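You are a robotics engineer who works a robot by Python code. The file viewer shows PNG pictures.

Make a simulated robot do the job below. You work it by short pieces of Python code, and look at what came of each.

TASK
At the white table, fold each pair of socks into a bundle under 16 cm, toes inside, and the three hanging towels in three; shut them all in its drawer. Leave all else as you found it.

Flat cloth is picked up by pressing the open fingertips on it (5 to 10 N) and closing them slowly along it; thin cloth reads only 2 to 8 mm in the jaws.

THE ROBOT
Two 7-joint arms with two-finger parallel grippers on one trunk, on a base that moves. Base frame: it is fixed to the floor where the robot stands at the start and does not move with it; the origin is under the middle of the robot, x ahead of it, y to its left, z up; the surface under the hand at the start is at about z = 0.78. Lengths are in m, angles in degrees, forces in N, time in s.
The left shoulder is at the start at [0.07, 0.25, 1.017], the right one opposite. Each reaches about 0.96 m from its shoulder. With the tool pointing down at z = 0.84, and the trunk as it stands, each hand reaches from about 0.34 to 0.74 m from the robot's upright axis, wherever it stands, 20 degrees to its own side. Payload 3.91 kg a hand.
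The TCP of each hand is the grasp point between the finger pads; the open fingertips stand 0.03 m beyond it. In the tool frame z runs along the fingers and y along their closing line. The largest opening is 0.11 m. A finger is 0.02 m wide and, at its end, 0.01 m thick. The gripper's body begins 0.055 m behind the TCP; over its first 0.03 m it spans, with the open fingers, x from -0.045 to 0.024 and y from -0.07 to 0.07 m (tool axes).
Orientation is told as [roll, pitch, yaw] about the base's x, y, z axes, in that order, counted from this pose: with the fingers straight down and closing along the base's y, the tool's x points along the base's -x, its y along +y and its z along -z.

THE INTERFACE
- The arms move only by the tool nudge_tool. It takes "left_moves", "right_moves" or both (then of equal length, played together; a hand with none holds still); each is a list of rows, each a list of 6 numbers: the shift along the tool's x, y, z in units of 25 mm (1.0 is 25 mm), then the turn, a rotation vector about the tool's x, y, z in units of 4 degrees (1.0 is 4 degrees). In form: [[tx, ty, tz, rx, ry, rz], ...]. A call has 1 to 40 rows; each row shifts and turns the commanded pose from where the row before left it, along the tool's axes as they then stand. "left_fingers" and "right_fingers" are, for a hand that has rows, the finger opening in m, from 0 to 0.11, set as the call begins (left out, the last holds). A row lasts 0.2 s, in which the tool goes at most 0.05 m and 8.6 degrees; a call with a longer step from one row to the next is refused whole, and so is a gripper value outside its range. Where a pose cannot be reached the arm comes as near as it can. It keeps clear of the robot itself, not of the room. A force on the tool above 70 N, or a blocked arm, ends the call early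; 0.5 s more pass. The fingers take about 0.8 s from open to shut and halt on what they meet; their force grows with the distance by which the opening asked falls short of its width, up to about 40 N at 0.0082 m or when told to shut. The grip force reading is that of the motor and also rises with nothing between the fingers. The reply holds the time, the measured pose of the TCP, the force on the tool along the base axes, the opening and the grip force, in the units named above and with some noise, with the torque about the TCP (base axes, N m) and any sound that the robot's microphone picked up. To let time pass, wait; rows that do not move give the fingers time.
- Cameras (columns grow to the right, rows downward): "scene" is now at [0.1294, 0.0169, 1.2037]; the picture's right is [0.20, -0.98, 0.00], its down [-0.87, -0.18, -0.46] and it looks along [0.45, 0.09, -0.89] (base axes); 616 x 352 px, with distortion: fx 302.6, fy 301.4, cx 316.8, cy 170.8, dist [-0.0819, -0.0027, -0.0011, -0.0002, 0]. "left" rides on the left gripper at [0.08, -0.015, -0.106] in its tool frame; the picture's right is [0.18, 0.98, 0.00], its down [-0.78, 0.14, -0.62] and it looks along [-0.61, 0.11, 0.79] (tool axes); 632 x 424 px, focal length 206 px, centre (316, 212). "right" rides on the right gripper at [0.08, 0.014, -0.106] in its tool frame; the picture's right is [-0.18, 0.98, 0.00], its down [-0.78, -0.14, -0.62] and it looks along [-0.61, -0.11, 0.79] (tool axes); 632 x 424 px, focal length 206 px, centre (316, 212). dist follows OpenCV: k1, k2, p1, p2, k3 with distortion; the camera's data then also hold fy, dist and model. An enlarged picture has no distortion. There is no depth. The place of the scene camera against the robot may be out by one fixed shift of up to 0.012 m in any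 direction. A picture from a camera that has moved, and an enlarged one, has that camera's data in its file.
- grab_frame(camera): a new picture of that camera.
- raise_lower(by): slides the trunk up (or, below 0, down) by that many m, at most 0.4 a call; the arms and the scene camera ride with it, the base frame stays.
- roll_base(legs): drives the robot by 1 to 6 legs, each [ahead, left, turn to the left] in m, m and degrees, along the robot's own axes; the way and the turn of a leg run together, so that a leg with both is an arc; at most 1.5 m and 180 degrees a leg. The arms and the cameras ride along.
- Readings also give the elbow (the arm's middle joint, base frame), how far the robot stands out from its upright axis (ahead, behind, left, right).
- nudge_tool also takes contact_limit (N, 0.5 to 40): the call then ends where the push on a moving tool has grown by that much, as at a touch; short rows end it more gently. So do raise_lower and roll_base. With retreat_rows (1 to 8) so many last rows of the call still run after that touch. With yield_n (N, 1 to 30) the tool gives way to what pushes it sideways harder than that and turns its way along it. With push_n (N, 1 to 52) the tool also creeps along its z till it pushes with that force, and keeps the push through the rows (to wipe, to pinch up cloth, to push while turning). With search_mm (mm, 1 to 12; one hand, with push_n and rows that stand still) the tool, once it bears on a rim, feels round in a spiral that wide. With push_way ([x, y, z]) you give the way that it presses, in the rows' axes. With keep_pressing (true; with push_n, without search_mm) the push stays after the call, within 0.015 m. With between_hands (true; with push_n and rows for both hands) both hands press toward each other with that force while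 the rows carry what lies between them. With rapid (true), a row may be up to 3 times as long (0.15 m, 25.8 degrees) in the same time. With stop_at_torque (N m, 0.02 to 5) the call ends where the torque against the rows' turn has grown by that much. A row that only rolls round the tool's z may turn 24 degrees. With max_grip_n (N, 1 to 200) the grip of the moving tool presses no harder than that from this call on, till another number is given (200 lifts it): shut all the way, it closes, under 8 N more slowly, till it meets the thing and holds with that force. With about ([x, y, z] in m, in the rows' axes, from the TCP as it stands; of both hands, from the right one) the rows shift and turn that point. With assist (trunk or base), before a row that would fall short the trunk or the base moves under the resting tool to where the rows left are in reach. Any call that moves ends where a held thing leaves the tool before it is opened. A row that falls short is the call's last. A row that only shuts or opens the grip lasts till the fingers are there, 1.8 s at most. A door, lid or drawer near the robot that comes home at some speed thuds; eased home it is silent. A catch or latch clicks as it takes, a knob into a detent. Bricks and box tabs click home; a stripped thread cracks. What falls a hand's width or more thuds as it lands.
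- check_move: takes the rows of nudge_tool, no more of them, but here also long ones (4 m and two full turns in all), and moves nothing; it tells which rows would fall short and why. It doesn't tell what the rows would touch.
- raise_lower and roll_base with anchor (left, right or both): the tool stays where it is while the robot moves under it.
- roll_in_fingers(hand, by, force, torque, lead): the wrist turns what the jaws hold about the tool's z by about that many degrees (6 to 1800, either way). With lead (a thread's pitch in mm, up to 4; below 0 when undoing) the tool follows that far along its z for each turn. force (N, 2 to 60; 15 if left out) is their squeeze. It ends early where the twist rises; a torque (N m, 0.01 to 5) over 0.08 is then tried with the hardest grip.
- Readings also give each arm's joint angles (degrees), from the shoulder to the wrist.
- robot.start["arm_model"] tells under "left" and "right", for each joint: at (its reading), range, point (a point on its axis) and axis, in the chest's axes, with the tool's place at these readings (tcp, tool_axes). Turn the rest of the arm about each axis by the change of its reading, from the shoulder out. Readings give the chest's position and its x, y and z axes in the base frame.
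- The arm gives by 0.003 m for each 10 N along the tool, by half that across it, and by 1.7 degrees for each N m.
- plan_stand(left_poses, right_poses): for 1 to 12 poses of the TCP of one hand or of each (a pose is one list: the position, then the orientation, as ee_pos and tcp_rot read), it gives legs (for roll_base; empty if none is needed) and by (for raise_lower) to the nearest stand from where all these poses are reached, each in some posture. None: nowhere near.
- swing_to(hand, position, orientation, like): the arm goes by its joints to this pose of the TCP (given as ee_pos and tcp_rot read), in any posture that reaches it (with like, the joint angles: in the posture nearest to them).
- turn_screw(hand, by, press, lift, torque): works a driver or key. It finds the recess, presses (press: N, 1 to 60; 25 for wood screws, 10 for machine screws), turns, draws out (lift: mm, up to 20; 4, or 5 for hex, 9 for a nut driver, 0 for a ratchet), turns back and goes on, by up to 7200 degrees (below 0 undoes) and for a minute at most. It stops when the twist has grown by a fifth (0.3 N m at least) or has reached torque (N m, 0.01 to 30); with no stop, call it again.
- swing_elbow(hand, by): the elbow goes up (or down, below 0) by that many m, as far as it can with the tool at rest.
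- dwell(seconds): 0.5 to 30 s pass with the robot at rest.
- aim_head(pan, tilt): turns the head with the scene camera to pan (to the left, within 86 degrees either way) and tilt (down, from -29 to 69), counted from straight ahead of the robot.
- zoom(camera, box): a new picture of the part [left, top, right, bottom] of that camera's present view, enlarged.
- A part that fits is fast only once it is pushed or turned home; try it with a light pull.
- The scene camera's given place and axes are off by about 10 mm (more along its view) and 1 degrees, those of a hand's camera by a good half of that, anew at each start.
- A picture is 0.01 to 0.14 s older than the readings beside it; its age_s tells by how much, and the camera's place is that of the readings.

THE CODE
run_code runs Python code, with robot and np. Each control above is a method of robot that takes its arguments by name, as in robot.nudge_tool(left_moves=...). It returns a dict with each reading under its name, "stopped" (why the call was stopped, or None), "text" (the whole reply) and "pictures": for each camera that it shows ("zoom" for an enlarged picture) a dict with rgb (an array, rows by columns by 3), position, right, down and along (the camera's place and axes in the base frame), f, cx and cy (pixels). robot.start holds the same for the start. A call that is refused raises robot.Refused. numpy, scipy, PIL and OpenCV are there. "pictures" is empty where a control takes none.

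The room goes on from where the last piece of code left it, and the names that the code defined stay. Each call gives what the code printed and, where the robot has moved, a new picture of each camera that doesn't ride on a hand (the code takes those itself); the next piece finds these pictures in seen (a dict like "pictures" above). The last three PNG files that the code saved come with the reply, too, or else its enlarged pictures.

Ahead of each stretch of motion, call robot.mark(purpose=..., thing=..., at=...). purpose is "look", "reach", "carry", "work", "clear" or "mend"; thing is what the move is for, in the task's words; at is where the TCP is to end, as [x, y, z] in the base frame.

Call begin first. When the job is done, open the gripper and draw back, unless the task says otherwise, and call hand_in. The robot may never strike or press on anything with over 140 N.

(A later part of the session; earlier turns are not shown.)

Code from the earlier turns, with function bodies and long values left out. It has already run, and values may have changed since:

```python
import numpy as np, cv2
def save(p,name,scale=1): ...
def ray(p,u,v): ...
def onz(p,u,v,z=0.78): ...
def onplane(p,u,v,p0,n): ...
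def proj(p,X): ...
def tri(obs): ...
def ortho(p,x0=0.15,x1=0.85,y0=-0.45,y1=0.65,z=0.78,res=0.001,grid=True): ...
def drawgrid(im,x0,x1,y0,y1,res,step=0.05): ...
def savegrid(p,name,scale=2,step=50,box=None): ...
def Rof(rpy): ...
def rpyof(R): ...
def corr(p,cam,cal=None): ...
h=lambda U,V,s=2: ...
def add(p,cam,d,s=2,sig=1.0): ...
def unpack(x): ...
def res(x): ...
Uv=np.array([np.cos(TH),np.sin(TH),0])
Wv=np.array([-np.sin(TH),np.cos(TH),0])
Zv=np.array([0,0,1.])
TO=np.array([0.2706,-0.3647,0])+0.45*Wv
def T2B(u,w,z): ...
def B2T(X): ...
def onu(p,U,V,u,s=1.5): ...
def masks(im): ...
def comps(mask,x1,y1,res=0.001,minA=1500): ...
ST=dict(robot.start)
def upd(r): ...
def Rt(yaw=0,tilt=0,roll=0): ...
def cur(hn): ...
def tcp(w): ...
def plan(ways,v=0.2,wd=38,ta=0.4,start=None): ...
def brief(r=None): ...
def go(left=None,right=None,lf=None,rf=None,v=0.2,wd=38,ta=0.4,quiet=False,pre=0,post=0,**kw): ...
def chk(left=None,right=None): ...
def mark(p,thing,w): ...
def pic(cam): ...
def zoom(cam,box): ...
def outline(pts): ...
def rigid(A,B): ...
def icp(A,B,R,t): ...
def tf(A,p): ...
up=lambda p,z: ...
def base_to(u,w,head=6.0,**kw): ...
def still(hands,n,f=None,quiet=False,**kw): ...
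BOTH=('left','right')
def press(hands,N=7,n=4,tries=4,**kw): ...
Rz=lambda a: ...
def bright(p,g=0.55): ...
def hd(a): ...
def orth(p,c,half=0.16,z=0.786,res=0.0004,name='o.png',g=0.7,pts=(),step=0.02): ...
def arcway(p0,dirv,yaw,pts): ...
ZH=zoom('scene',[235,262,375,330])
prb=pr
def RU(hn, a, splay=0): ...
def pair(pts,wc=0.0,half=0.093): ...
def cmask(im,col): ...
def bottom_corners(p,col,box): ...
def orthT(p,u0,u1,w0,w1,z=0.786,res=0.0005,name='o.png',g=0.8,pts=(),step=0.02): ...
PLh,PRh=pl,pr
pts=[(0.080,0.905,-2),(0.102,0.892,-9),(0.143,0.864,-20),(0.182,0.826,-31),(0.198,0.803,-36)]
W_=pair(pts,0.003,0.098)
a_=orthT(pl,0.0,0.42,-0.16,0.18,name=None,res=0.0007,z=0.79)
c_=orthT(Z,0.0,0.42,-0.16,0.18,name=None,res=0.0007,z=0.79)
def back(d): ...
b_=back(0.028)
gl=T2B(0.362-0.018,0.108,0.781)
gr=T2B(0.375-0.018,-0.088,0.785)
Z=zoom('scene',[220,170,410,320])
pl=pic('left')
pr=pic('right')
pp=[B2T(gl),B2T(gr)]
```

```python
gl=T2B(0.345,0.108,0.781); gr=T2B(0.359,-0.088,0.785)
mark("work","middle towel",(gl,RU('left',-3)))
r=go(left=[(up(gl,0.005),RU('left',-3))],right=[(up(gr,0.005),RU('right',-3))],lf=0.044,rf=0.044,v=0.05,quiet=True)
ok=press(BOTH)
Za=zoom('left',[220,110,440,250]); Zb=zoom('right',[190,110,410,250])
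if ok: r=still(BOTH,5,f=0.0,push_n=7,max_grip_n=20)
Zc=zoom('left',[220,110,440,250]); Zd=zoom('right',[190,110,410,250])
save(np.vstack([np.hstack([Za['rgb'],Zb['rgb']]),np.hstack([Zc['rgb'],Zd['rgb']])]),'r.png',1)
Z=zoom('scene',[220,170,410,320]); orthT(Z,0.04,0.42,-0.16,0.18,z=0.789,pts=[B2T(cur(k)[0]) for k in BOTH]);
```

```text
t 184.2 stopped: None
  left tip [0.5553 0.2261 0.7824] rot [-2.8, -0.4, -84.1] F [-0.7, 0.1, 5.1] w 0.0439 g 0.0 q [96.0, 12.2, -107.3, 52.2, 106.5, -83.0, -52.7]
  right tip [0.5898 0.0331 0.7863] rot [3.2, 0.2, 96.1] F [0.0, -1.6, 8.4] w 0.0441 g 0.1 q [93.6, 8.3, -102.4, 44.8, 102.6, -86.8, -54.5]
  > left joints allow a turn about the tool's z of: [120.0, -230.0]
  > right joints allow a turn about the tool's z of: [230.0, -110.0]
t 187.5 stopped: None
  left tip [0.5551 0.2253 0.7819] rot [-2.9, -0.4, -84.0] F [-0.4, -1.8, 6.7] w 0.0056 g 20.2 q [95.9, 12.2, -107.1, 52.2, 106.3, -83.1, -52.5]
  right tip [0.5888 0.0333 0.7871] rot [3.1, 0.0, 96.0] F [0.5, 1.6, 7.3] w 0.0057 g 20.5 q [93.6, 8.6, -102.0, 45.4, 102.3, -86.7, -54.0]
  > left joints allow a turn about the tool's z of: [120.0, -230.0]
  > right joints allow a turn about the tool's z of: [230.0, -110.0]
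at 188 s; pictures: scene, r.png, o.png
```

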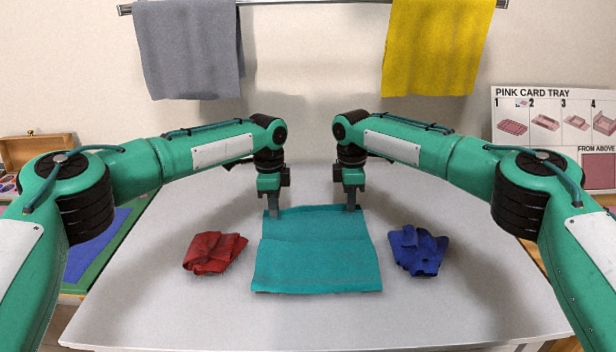

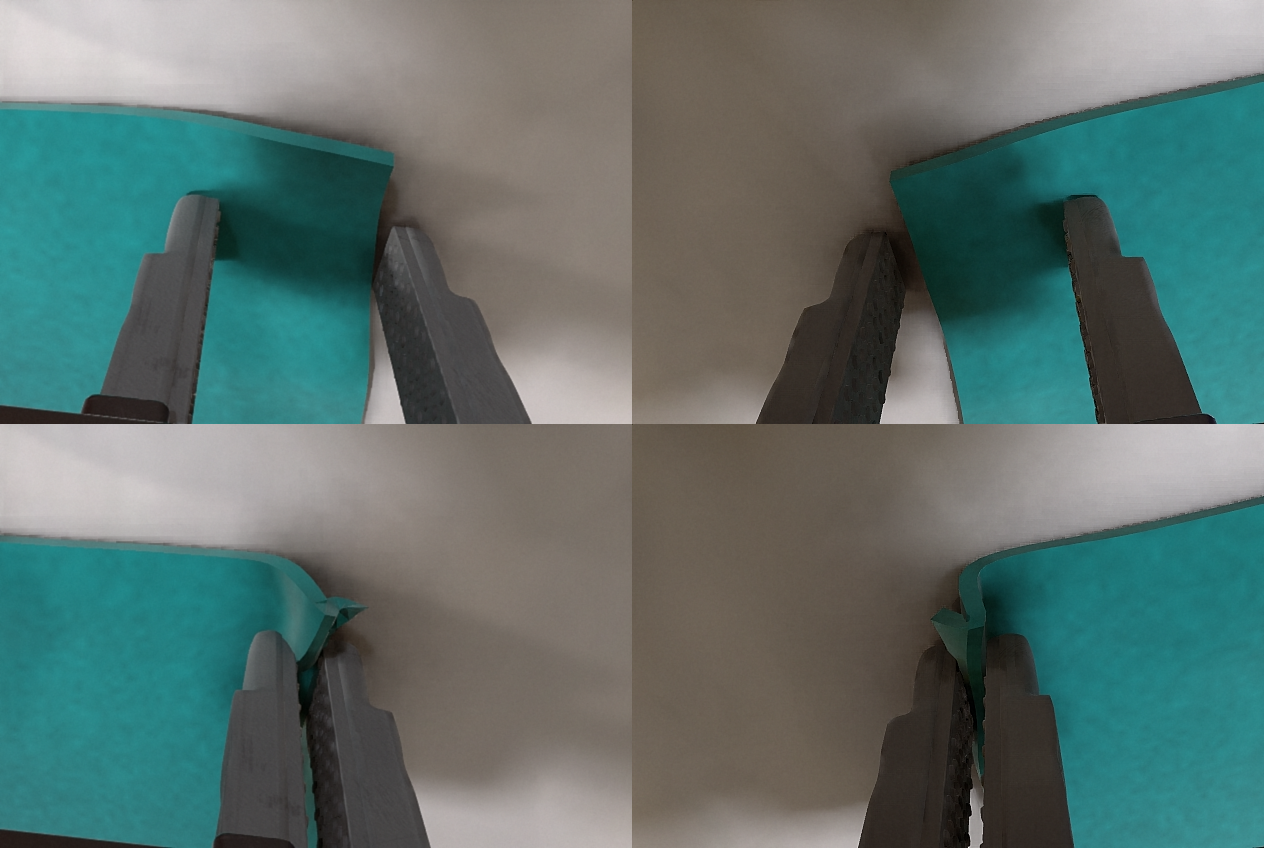

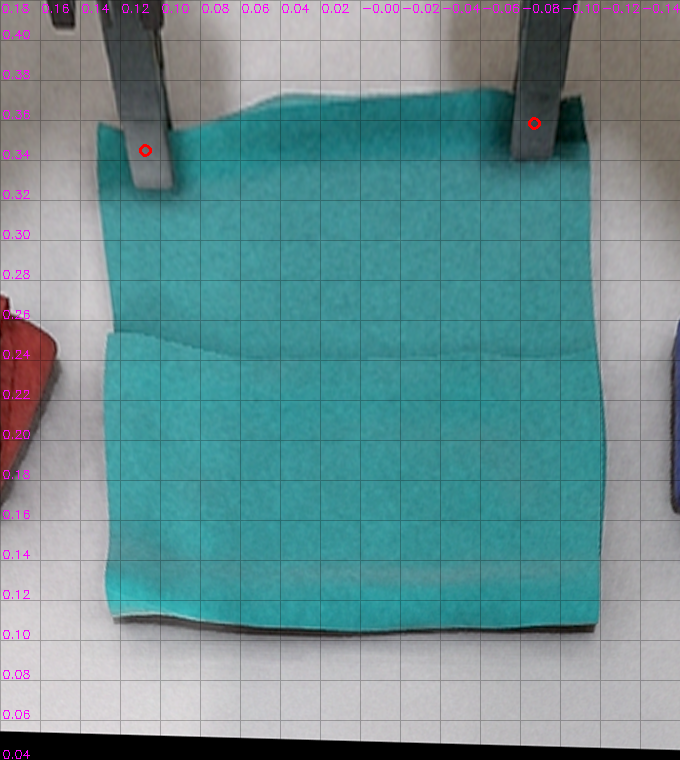

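```python
def fold2(uc,dws=(0,0),aend=38):
    W_={}
    for hn,dw in zip(BOTH,dws):
        u0,w0,z0=B2T(cur(hn)[0]); Lf=u0-uc; zt=0.781 if hn=='left' else 0.784
        pts=[(uc+0.92*Lf,0.022,0,0),(uc+0.55*Lf,0.70*Lf,8,.2),(uc,0.86*Lf,18,.5),(uc-0.55*Lf,0.62*Lf,30,.8),(uc-Lf+0.013,0.024,aend,1)]
        W_[hn]=[(T2B(u,w0+dw*f,zt+z),RU(hn,a)) for u,z,a,f in pts]
    return W_
W_=fold2(0.248,(-0.002,-0.004))
chk(**W_)
mark("work","middle towel",W_['left'][-1])
r=go(**W_,v=0.11,wd=30)
Zc=zoom('left',[160,80,480,280]); Zd=zoom('right',[150,80,470,280])
save(np.hstack([bright(Zc,.8),bright(Zd,.8)]),'r.png',1)
Z=zoom('scene',[220,170,410,320]); save(bright(Z,.8),'s.png',1.5)
```

```text
every row is in reach
t 191.1 stopped: None
  left tip [0.3754 0.2049 0.8013] rot [37.6, 0.1, -84.1] F [-0.2, -2.4, 0.5] w 0.0054 g 19.5 q [108.3, 31.3, -117.7, 123.8, 53.1, -70.5, 13.0]
  right tip [0.3835 0.0076 0.804 ] rot [-37.8, 0.2, 96.2] F [1.1, 3.2, 0.4] w 0.0045 g 19.0 q [104.0, 31.6, -112.3, 125.4, 52.0, -76.1, 12.8]
  > left joints allow a turn about the tool's z of: [200.0, -250.0]
  > right joints allow a turn about the tool's z of: [220.0, -210.0]
at 191 s; pictures: scene, r.png, s.png
```

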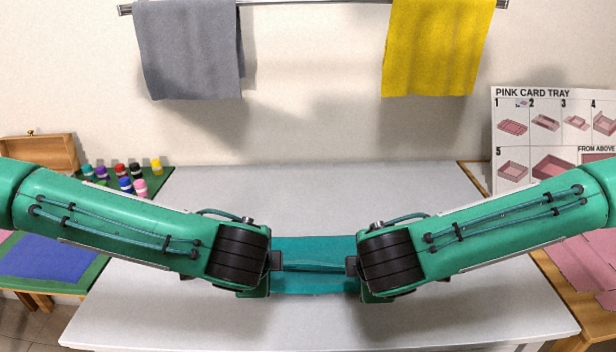

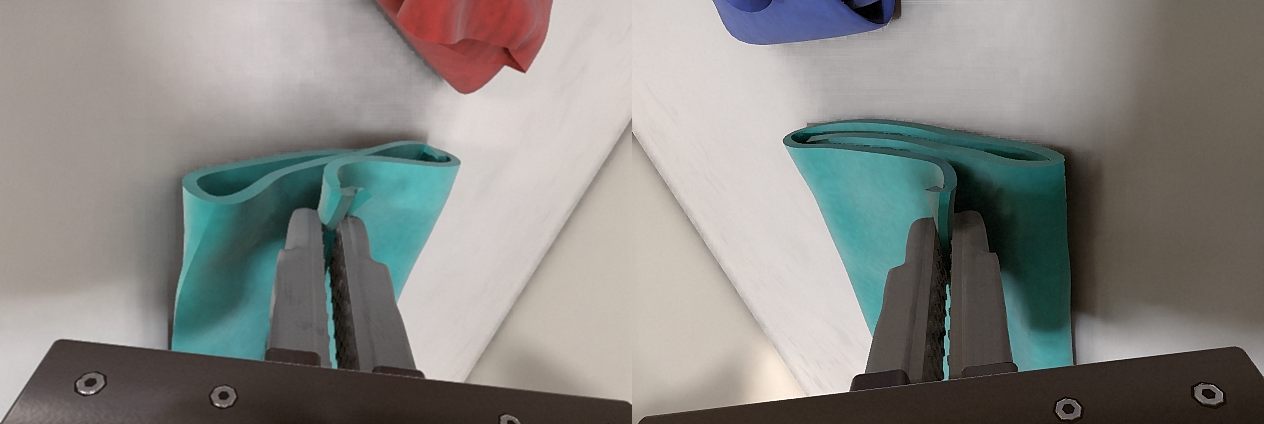

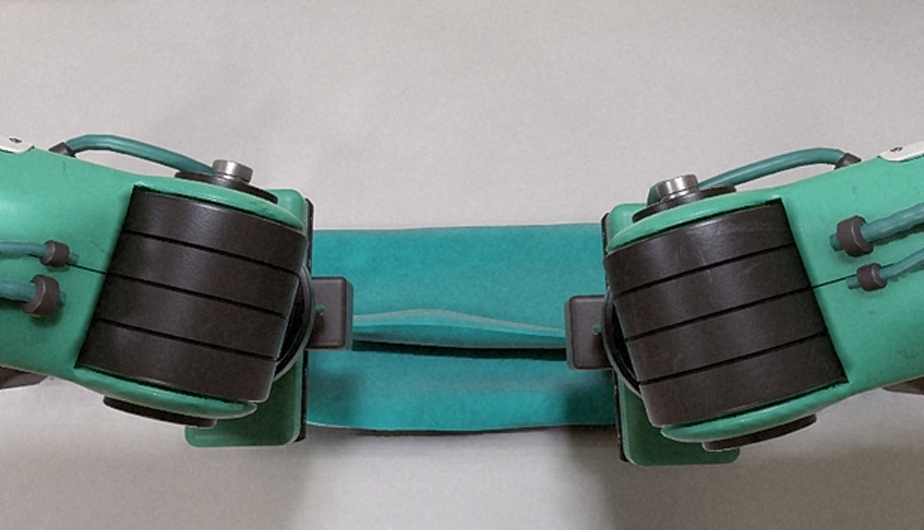

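```python
mark("clear","middle towel",back(0.04)['left'])
still(BOTH,3,f=0.024,quiet=True)
b_=back(0.04)
r=go(left=[b_['left'],(T2B(0.12,0.13,0.88),RU('left',20,10))],right=[b_['right'],(T2B(0.09,-0.10,0.88),RU('right',34))],v=0.15)
Z=zoom('scene',[220,200,410,330]); save(bright(Z,.8),'s.png',1.5)
pl=pic('left');pr=pic('right')
save(np.hstack([bright(pl,.8),bright(pr,.8)]),'r.png',1)
def uz(p,u,v):
    o,d=ray(p,u,v); o=B2T(o); d=np.array([d@Uv,d@Wv,d[2]]); return o,d
def line_uz(obs):
    A=[];b=[]
    for p,u,v in obs:
        o,d=uz(p,u,v); n=np.array([-d[2],d[0]]); n/=np.linalg.norm(n); A.append(n); b.append(n@o[[0,2]])
    x=np.linalg.lstsq(np.array(A),np.array(b),rcond=None)[0]; return x,np.array(A)@x-b
print(line_uz([(ZH,*h(600,460)),(PLh,244.5,160),(PRh,391,150)]))
savegrid(PLh,'z1.png',5,10,box=[210,100,290,210]); 
```

```text
t 198.6 stopped: None
  left tip [0.3298 0.2244 0.88  ] rot [19.9, 0.1, -74.1] F [-0.4, -0.5, 0.0] w 0.0244 g 0.0 q [117.1, 35.6, -109.3, 121.2, 87.0, -77.5, 4.1]
  right tip [ 0.3241 -0.0075  0.88  ] rot [-33.7, 0.1, 95.9] F [0.9, 1.2, 0.1] w 0.0235 g 0.0 q [112.9, 34.8, -105.0, 133.3, 68.6, -81.3, 11.5]
  > left joints allow a turn about the tool's z of: [170.0, -170.0]
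  > right joints allow a turn about the tool's z of: [180.0, -190.0]
(array([-0.0285,  0.6967]), array([-0.    ,  0.0002, -0.0002]))
at 199 s; pictures: scene, s.png, r.png, z1.png
```

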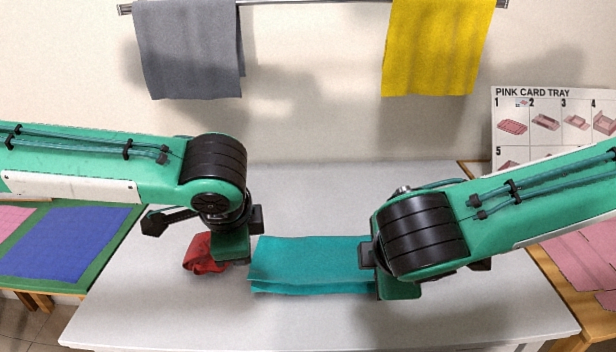

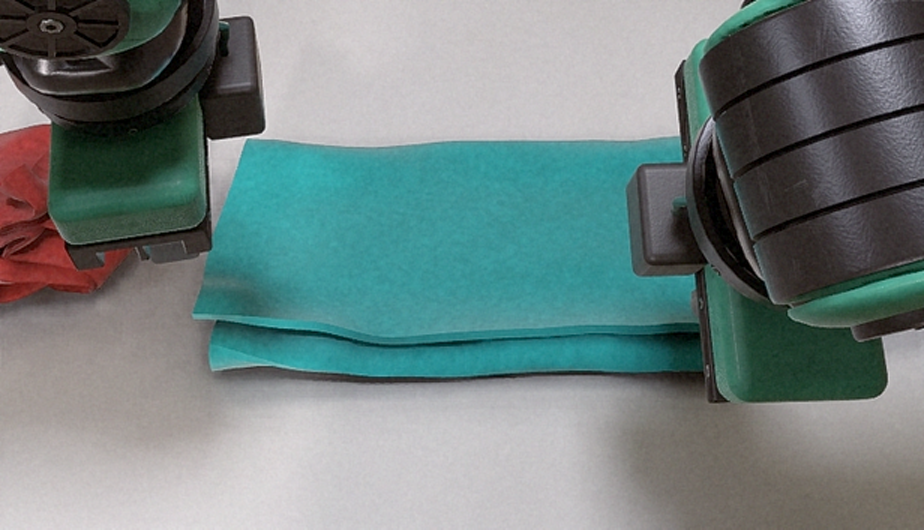

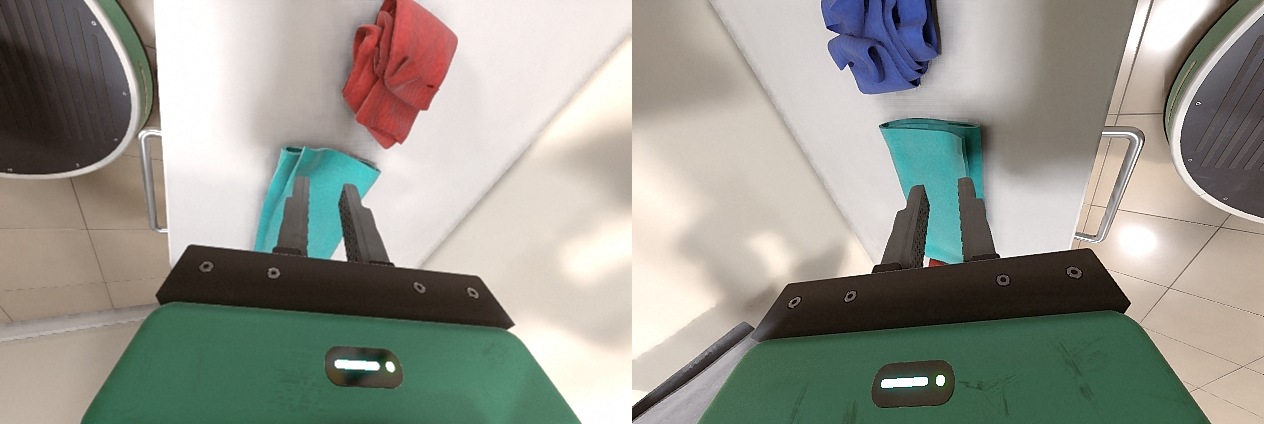

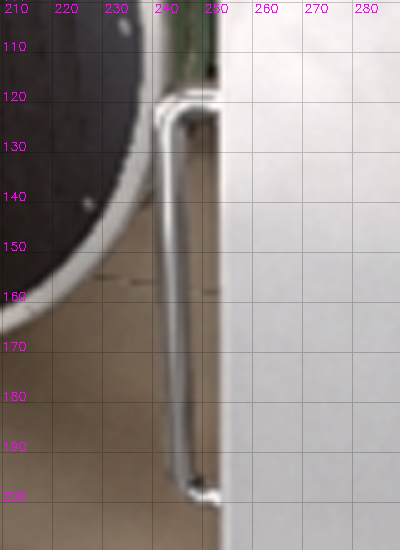

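```python
print(line_uz([(ZH,*h(600,460)),(PLh,244.5,160),(PRh,391,150),(pl,149,185),(pr,1120-632,185)]))
print('brown leg',B2T(onz(PRh,563,240,0)),B2T(onz(prb,1168-632,258,0)))
print('wall',B2T(onz(PLh,60,272,0)),B2T(onz(PLh,160,272,0)),B2T(onz(pl,5,330,0)),B2T(onz(pl,130,312,0)))
a_=orthT(PLh,-2.0,0.2,-1.6,1.6,z=0,res=0.005,name=None,step=0.5); b_=orthT(PRh,-2.0,0.2,-1.6,1.6,z=0,res=0.005,name=None,step=0.5)
save(np.hstack([a_,b_]),'o.png')
```

```text
(array([-0.0283,  0.6971]), array([ 0.0003,  0.0003, -0.0001,  0.0008, -0.0013]))
brown leg [-1.3721  1.145   0.    ] [-1.3977  1.1737  0.    ]
wall [-1.6363 -1.489   0.    ] [-0.8982 -1.4085  0.    ] [-0.9124 -1.4825  0.    ] [-0.3787 -1.4734  0.    ]
at 199 s; pictures: o.png
```

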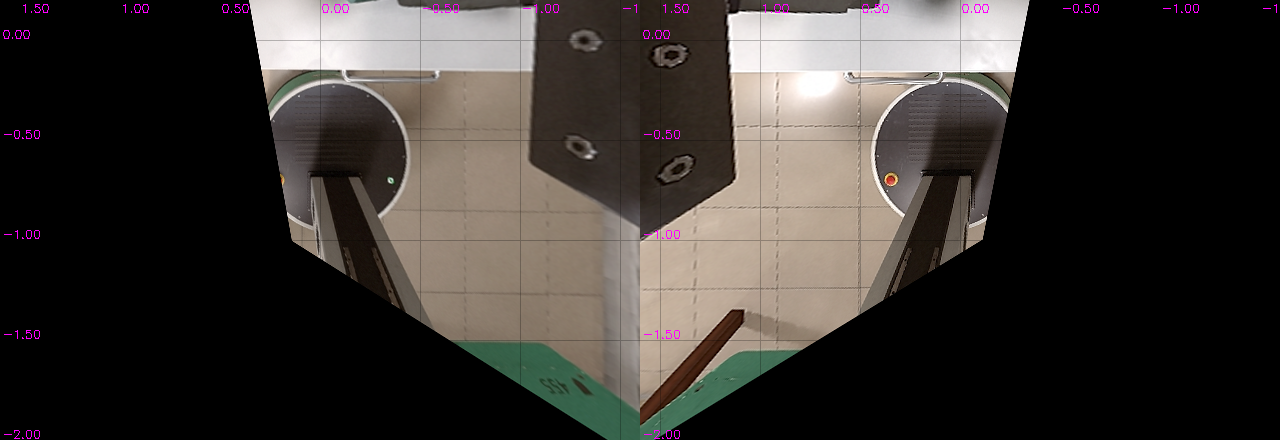

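```python
Rh=RU('right',40)
BAR=T2B(-0.0283,-0.002,0.697)
tipb=BAR+0.014*Rh[:,2]+[0,0,0.002]
mark("reach","drawer",(tipb,Rh))
r=base_to(-0.75,0.02)
r=upd(robot.aim_head(pan=0,tilt=44))
w=[(tipb-0.11*Rh[:,2],Rh),(tipb-0.04*Rh[:,2],Rh)]
chk(right=w+[(tipb,Rh),(tipb-0.36*Uv,Rh)])
r=go(right=w,rf=0.036,v=0.16)
pr=pic('right'); save(bright(pr,.8),'r.png',1.5)
pl=pic('left'); save(bright(pl,.8),'l.png',1.5)
```

```text
base [-0.7516  0.0235] 6.1 None
every row is in reach
t 205.0 stopped: None
  left tip [-0.0113  0.208   0.8794] rot [19.9, 0.1, -74.3] F [-0.5, -0.5, -0.4] w 0.0244 g 0.0 q [117.2, 35.6, -109.2, 121.3, 87.0, -77.6, 4.3]
  right tip [0.1793 0.0762 0.7187] rot [-40.1, 0.1, 96.1] F [1.0, 1.1, 0.2] w 0.0355 g 0.1 q [93.8, 16.6, -114.6, 93.3, 47.8, -62.9, 5.4]
  > right joints allow a turn about the tool's z of: [240.0, -200.0]
at 205 s; pictures: scene, r.png, l.png
```

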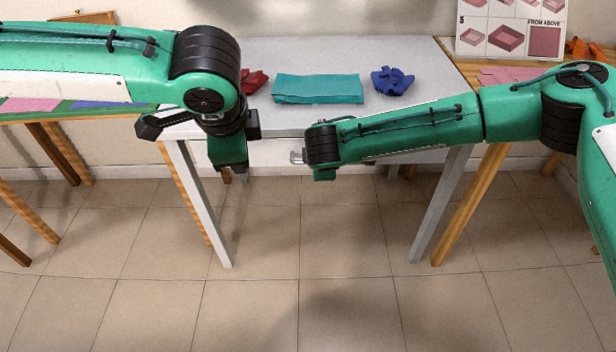

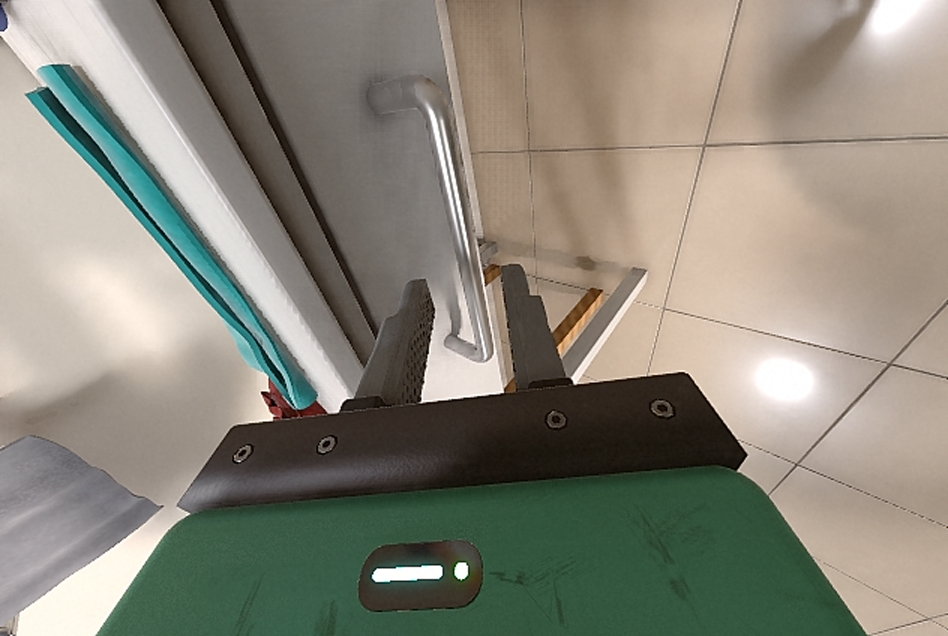

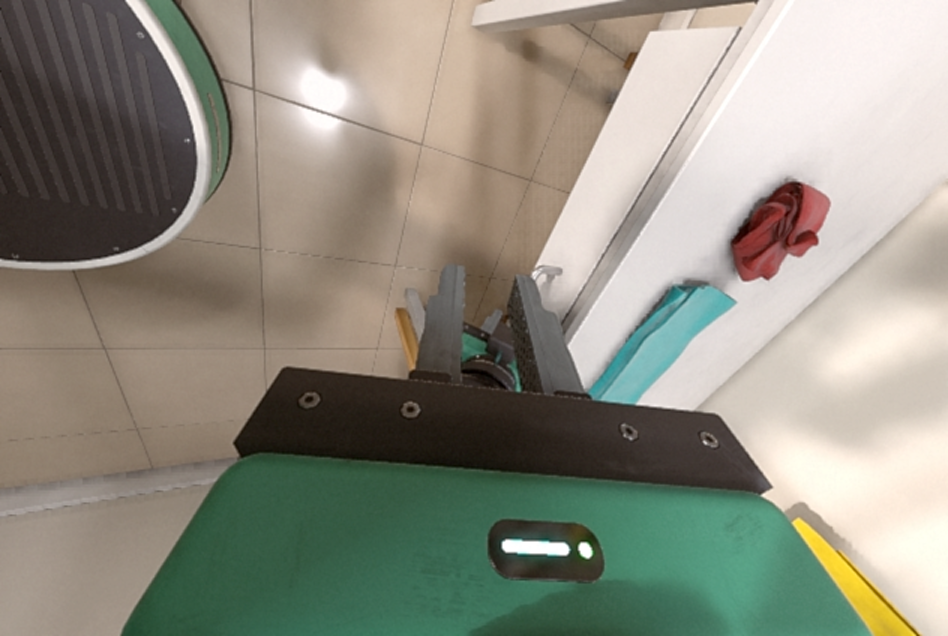

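```python
x_,e_=line_uz([(ZH,*h(600,460)),(PRh,391,150),(pr,*h(459,215,1.5)),(pr,*h(459,215,1.5))]); print(x_,e_)
BAR=T2B(x_[0],-0.002,x_[1]); tipb=BAR+0.014*Rh[:,2]
r=go(right=[(tipb,Rh)],v=0.03,ta=0.2,contact_limit=8)
if not r['stopped']:
    mark("work","drawer",(tipb-0.35*Uv,Rh))
    r=still(('right',),5,f=0.0,max_grip_n=35)
    if 0.006<ST['right_width']<0.016:
        p_,R_=cur('right')
        r=go(right=[(p_-0.18*Uv,R_)],v=0.08,ta=0.6,yield_n=8)
PS=pic('scene'); save(PS,'s.png',2)
pl=pic('left'); save(bright(pl,.8),'l.png',1.5)
```

```text
[-0.0282  0.6992] [ 0.001  -0.0006 -0.0003 -0.0003]
t 207.0 stopped: None
  left tip [-0.0108  0.2081  0.8801] rot [20.0, 0.1, -74.3] F [-0.2, -0.3, -0.1] w 0.0244 g 0.0 q [117.3, 35.6, -109.2, 121.3, 87.1, -77.6, 4.2]
  right tip [0.2036 0.0795 0.6894] rot [-40.1, 0.1, 96.0] F [1.1, 1.7, 0.2] w 0.0355 g 0.1 q [90.6, 14.8, -115.0, 86.9, 46.6, -59.6, 3.4]
  > right joints allow a turn about the tool's z of: [240.0, -190.0]
t 208.7 stopped: None
  left tip [-0.0109  0.2079  0.8801] rot [20.0, 0.1, -74.3] F [-0.2, -0.2, -0.1] w 0.0244 g 0.0 q [117.3, 35.6, -109.2, 121.3, 87.1, -77.6, 4.2]
  right tip [0.2049 0.0794 0.6897] rot [-40.0, -0.3, 96.0] F [1.9, 0.8, 0.8] w 0.0117 g 33.0 q [90.5, 15.0, -114.8, 86.7, 46.7, -59.2, 3.2]
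  > right joints allow a turn about the tool's z of: [240.0, -190.0]
t 212.1 stopped: None
  left tip [-0.0104  0.2081  0.8798] rot [19.9, 0.1, -74.3] F [-0.1, -0.4, 0.0] w 0.0244 g 0.0 q [117.3, 35.6, -109.1, 121.4, 87.1, -77.7, 4.3]
  right tip [0.0313 0.0618 0.6891] rot [-40.7, -0.1, 95.9] F [17.4, 3.9, 0.1] w 0.0118 g 33.0 q [88.2, 18.9, -114.6, 116.3, 35.6, -80.3, 22.1]
  > right joints allow a turn about the tool's z of: [230.0, -220.0]
at 212 s; pictures: scene, s.png, l.png
```

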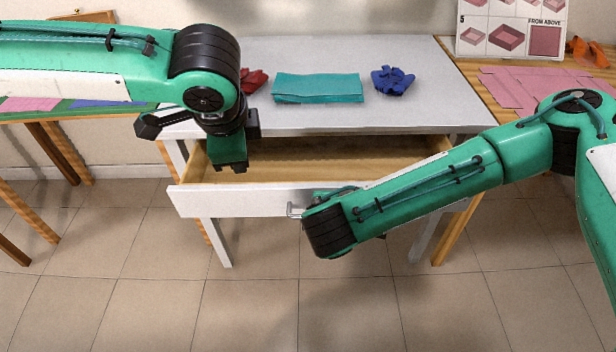

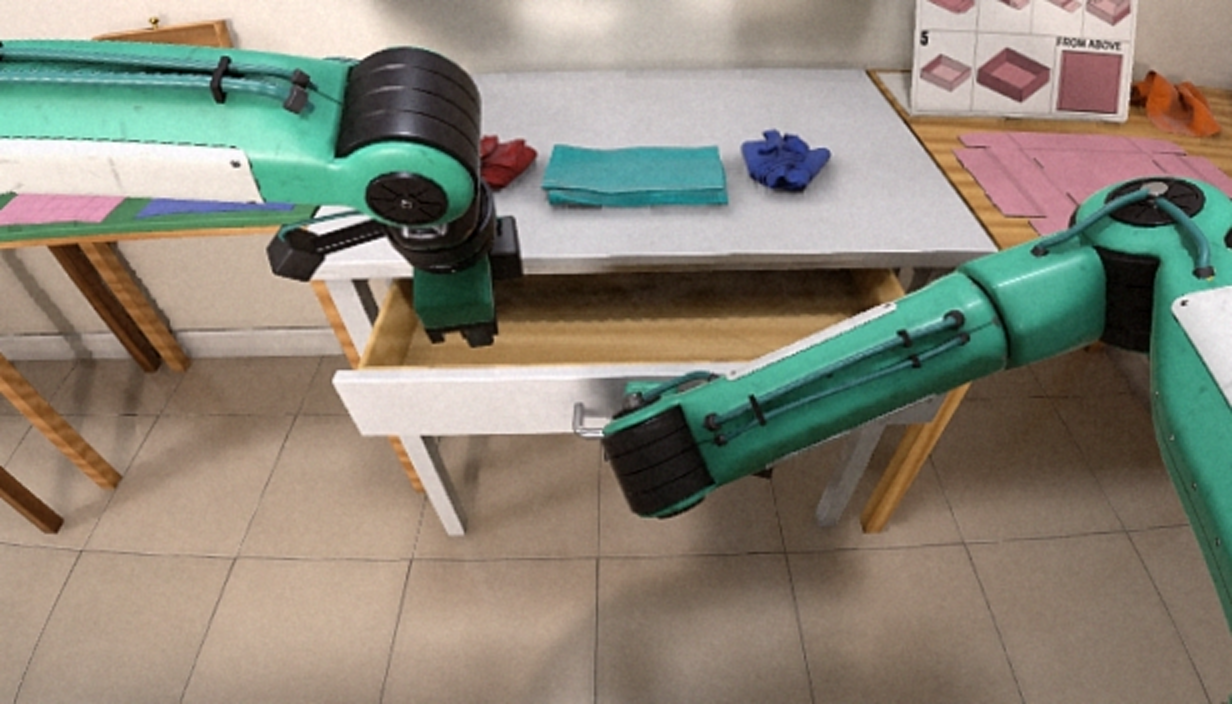

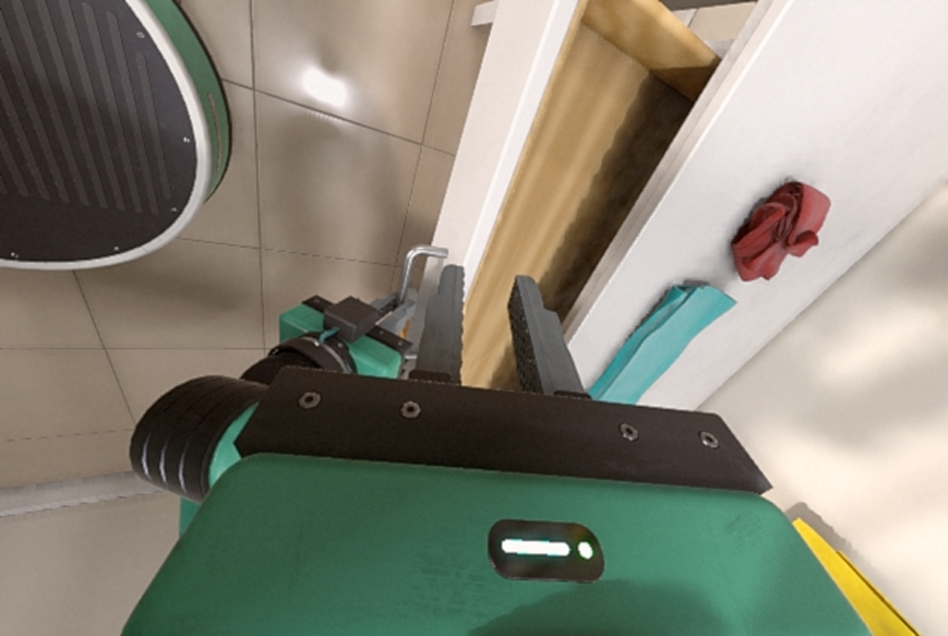

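```python
p_,R_=cur('right')
chk(right=[(p_-0.185*Uv,R_)])
r=go(right=[(p_-0.185*Uv,R_)],v=0.06,ta=0.4,yield_n=8,contact_limit=15)
print(B2T(cur('right')[0]),B2T(tipb))
PS=pic('scene'); save(PS,'s.png',2)
pl=pic('left'); save(bright(pl,.8),'l.png',1.5)
```

```text
every row is in reach
t 220.0 stopped: None
  left tip [-0.0104  0.2082  0.8797] rot [19.9, 0.1, -74.3] F [-0.3, -0.5, 0.1] w 0.0244 g 0.2 q [117.3, 35.6, -109.1, 121.4, 87.1, -77.6, 4.2]
  right tip [-0.1527  0.0427  0.6879] rot [-40.6, 0.1, 95.8] F [18.0, 3.3, -4.3] w 0.0118 g 32.4 q [78.4, 10.0, -116.4, 136.8, 30.6, -107.7, 40.2]
  > right joints allow a turn about the tool's z of: [150.0, -150.0]
[-0.3784 -0.0006  0.6879] [-0.0192 -0.002   0.6885]
at 220 s; pictures: scene, s.png, l.png
```

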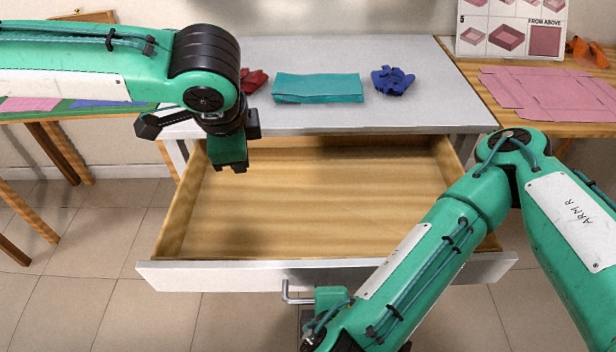

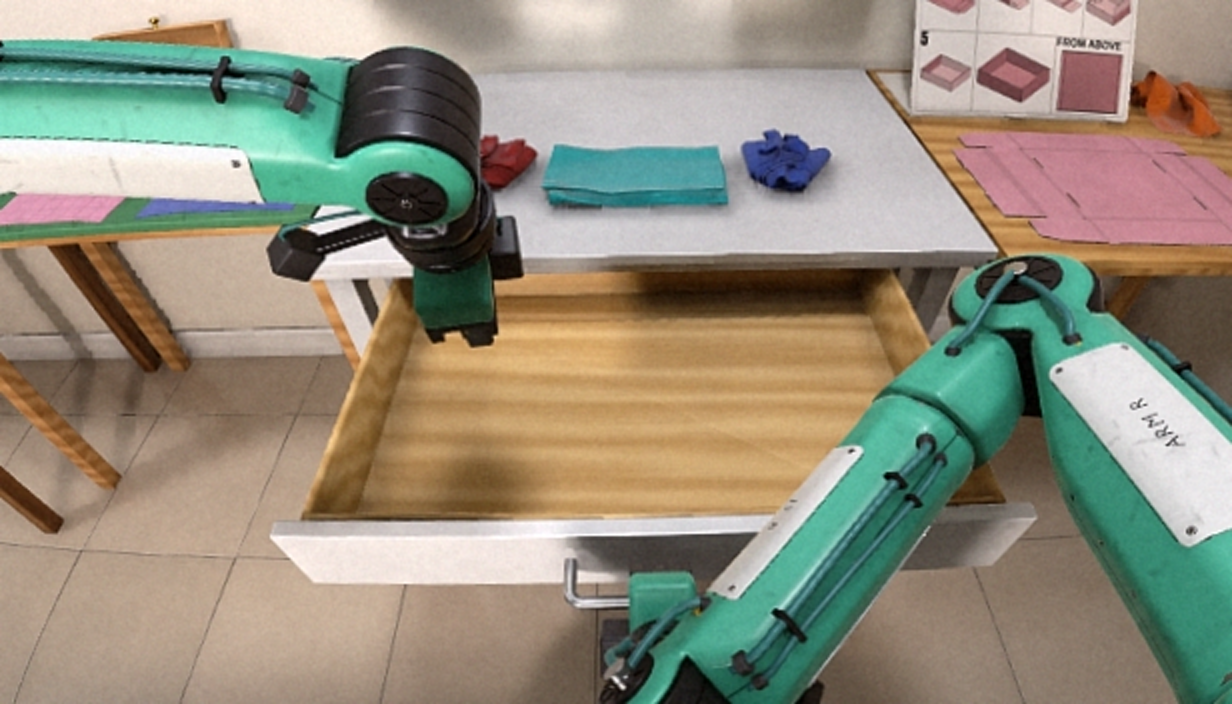

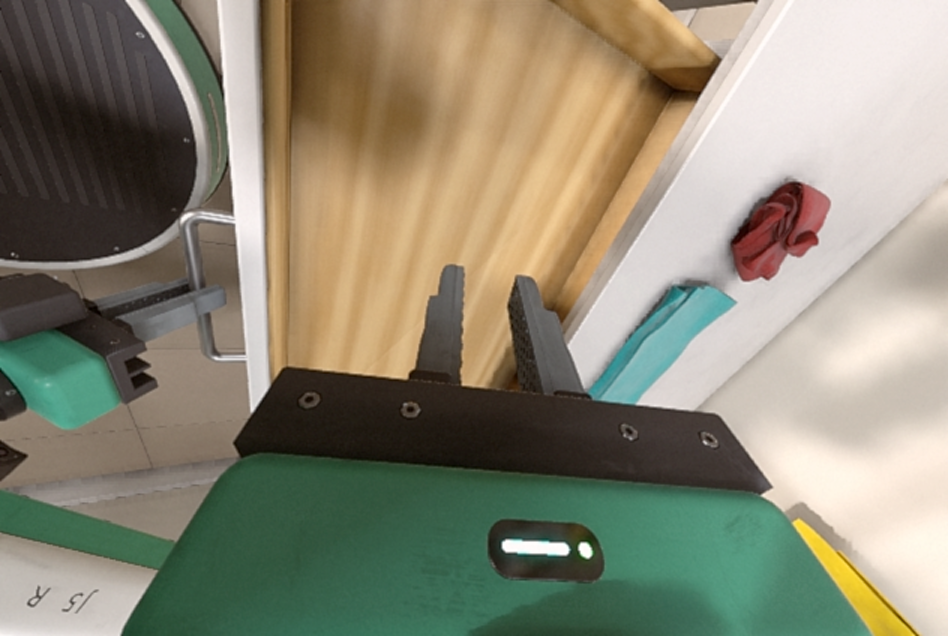

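```python
Z=zoom('scene',[130,120,530,300]); save(Z,'s.png',2)
xb,_=line_uz([(PS,*h(640,320)),(pl,*h(612,198,1.5))]); print('back bottom',xb)
print('front panel top inner',line_uz([(PS,*h(450,519)),(pl,*h(264,200,1.5))]))
print('front panel top outer',line_uz([(PS,*h(450,533)),(pl,*h(233,200,1.5))]))
zb=xb[1]
print('right bottom',B2T(onz(PS,*h(862,315),zb)),B2T(onz(PS,*h(890,378),zb)))
print('left bottom',B2T(onz(PS,*h(358,512),zb)),B2T(onz(PS,*h(410,350),zb)),B2T(onz(pl,*h(670,93,1.5),zb)))
print('front bottom',B2T(onz(pl,*h(290,200,1.5),zb)))
```

```text
back bottom [ 3.9449 -2.9976]
front panel top inner (array([-0.3299,  0.7448]), array([-0.,  0.]))
front panel top outer (array([-0.3466,  0.7504]), array([-0.,  0.]))
right bottom [ 3.9422 -2.4155 -2.9976] [ 3.0618 -2.4285 -2.9976]
left bottom [ 1.7942  2.1924 -2.9976] [ 3.5903  2.1885 -2.9976] [ 3.9274  1.284  -2.9976]
front bottom [-0.5639 -1.2366 -2.9976]
at 220 s; pictures: s.png
```

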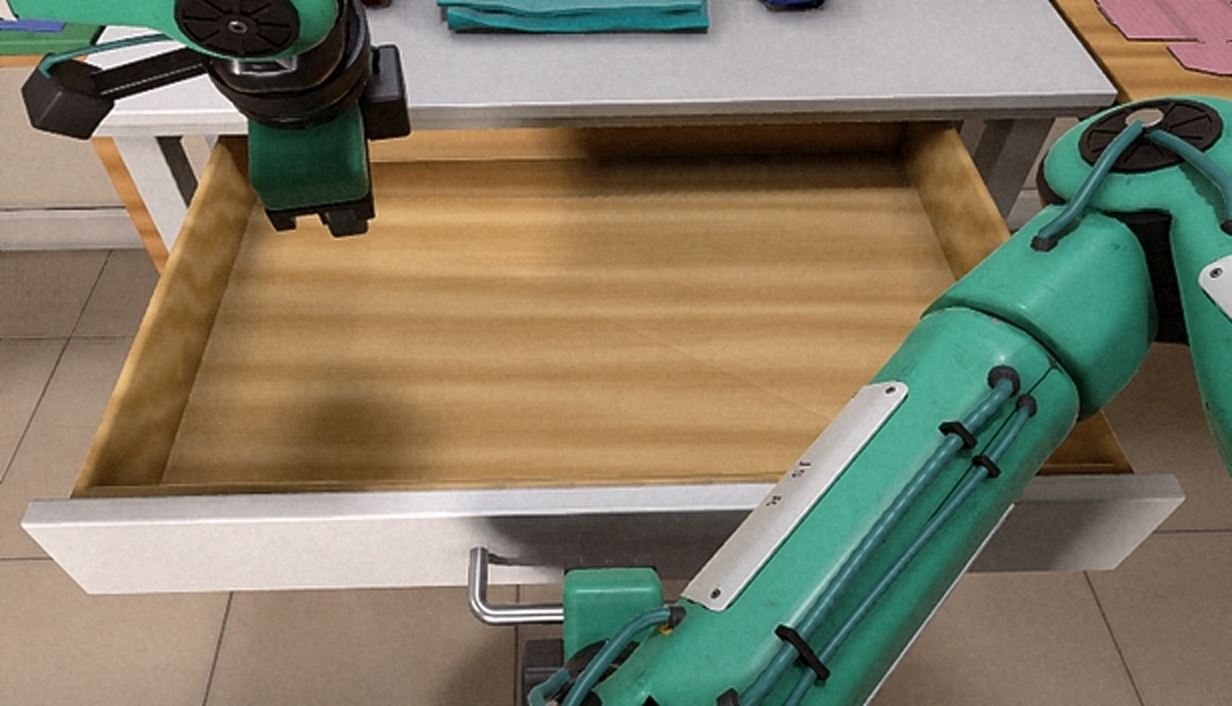

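```python
def line_wz(obs):
    A=[];b=[]
    for p,u,v in obs:
        o,d=uz(p,u,v); n=np.array([-d[2],d[1]]); n/=np.linalg.norm(n); A.append(n); b.append(n@o[[1,2]])
    x=np.linalg.lstsq(np.array(A),np.array(b),rcond=None)[0]; return x,np.array(A)@x-b
xb,e=line_wz([(Z,*h(160,485)),(Z,*h(240,235)),(pl,*h(552,0,1.5)),(pl,*h(670,93,1.5))]); print(xb,e); zb=xb[1]
print('right bottom',B2T(onz(Z,*h(905,160),zb)),B2T(onz(Z,*h(950,272),zb)))
print('back',B2T(onz(Z,*h(450,161),zb)),B2T(onz(pl,*h(670,93,1.5),zb)))
print('front bottom',B2T(onz(pl,*h(290,200,1.5),zb)))
print('front inner top',B2T(onz(Z,*h(300,483),0.737)),B2T(onz(pl,*h(273,200,1.5),0.737)))
```

```text
[0.3063 0.6825] [ 0.0019 -0.0015 -0.0038  0.0034]
right bottom [ 0.0328 -0.3067  0.6825] [-0.1114 -0.3022  0.6825]
back [0.0473 0.129  0.6825] [0.0387 0.3028 0.6825]
front bottom [-0.3184  0.1024  0.6825]
front inner top [-0.3208  0.1891  0.737 ] [-0.3254  0.1198  0.737 ]
at 220 s; pictures: none, as the robot has not moved
```

```python
p_,R_=cur('right'); HANDLE_TIP=p_.copy()
mark("clear","drawer",(p_+[0,0,0.06],R_))
r=still(('right',),3,f=0.036,quiet=True,max_grip_n=20)
p_,R_=cur('right'); pL,RLc=cur('left')
GR=np.array([0.396,0.326,0.781]); GB=np.array([0.427,-0.104,0.785]); RGR=Rt(-6); RGB=Rt(-10)
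wr=[(p_-0.011*Uv+0.021*Zv,RU('right',37)),(p_-0.012*Uv+0.075*Zv,RU('right',18))]
wl2=[(T2B(-0.13,0.21,0.885),Rt(-35,0,8)),(GR-0.19*Uv+0.10*Zv,RGR)]
wr2=[(T2B(-0.26,-0.08,0.85),Rt(60,0,-4)),(GB-0.19*Uv+0.10*Zv,RGB)]
chk([(pL,RLc)]*2+wl2,wr+wr2)
r=go(right=wr,v=0.12,quiet=True)
mark("reach","sock bundles",(GR,RGR))
r=go(left=wl2,right=wr2,lf=0.11,rf=0.11)
r=base_to(-0.60,0.0)
PS=pic('scene'); save(PS,'s.png',2)
pl=pic('left');pr=pic('right'); save(np.hstack([bright(pl,.8),bright(pr,.8)]),'r.png',1)
```

```text
every row is in reach
t 228.9 stopped: None
  left tip [0.2073 0.3054 0.8807] rot [0.1, -0.1, -6.0] F [-0.3, -0.6, 0.0] w 0.11 g 0.0 q [105.8, 22.9, -108.5, 58.7, 108.5, -87.2, 21.0]
  right tip [ 0.2379 -0.1232  0.8855] rot [0.2, 0.2, -10.0] F [0.3, 0.4, 0.1] w 0.1097 g 0.0 q [97.0, 28.4, -88.4, 63.2, 93.4, -96.8, 51.1]
  > left joints allow a turn about the tool's z of: [190.0, -160.0]
  > right joints allow a turn about the tool's z of: [120.0, -220.0]
base [-0.6    -0.0039] 5.8 None
at 231 s; pictures: scene, s.png, r.png
```

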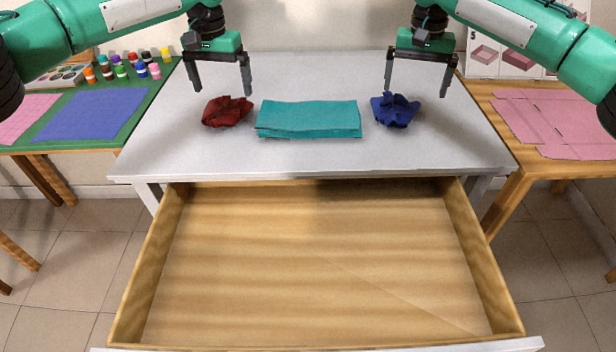

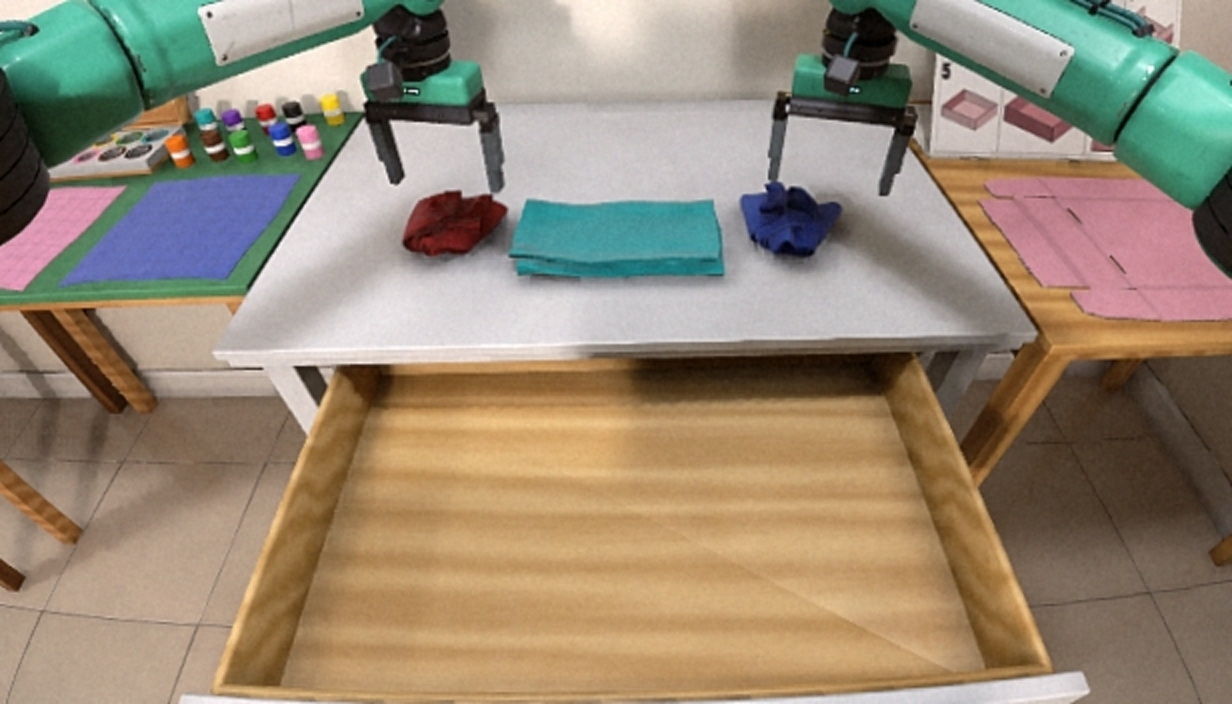

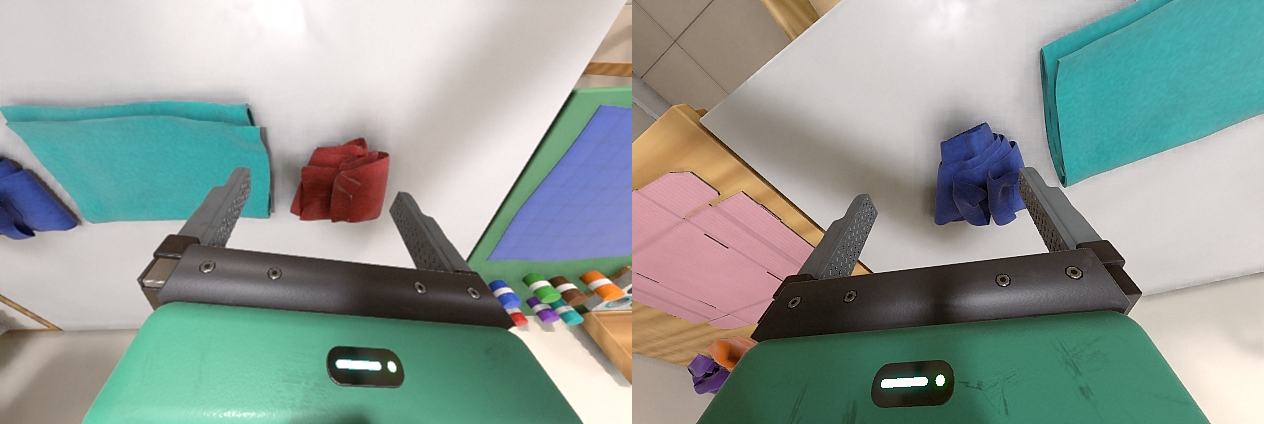

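```python
def fing(G,R,w): return [G+R[:,1]*s*w/2+R[:,0]*t*0.01 for s in(1,-1) for t in(1,-1)]
a_=orth(pl,GR,half=0.1,z=0.792,name=None,pts=fing(GR,RGR,0.11)+[GR]); b_=orth(pr,GB,half=0.1,z=0.795,name=None,pts=fing(GB,RGB,0.11)+[GB])
save(np.hstack([a_[:500,:650],b_[:500,:650]]),'o.png')
Z=zoom('scene',[100,160,560,352]); ZDR=Z; save(Z,'s.png',2)
```

```text
at 231 s; pictures: o.png, s.png
```

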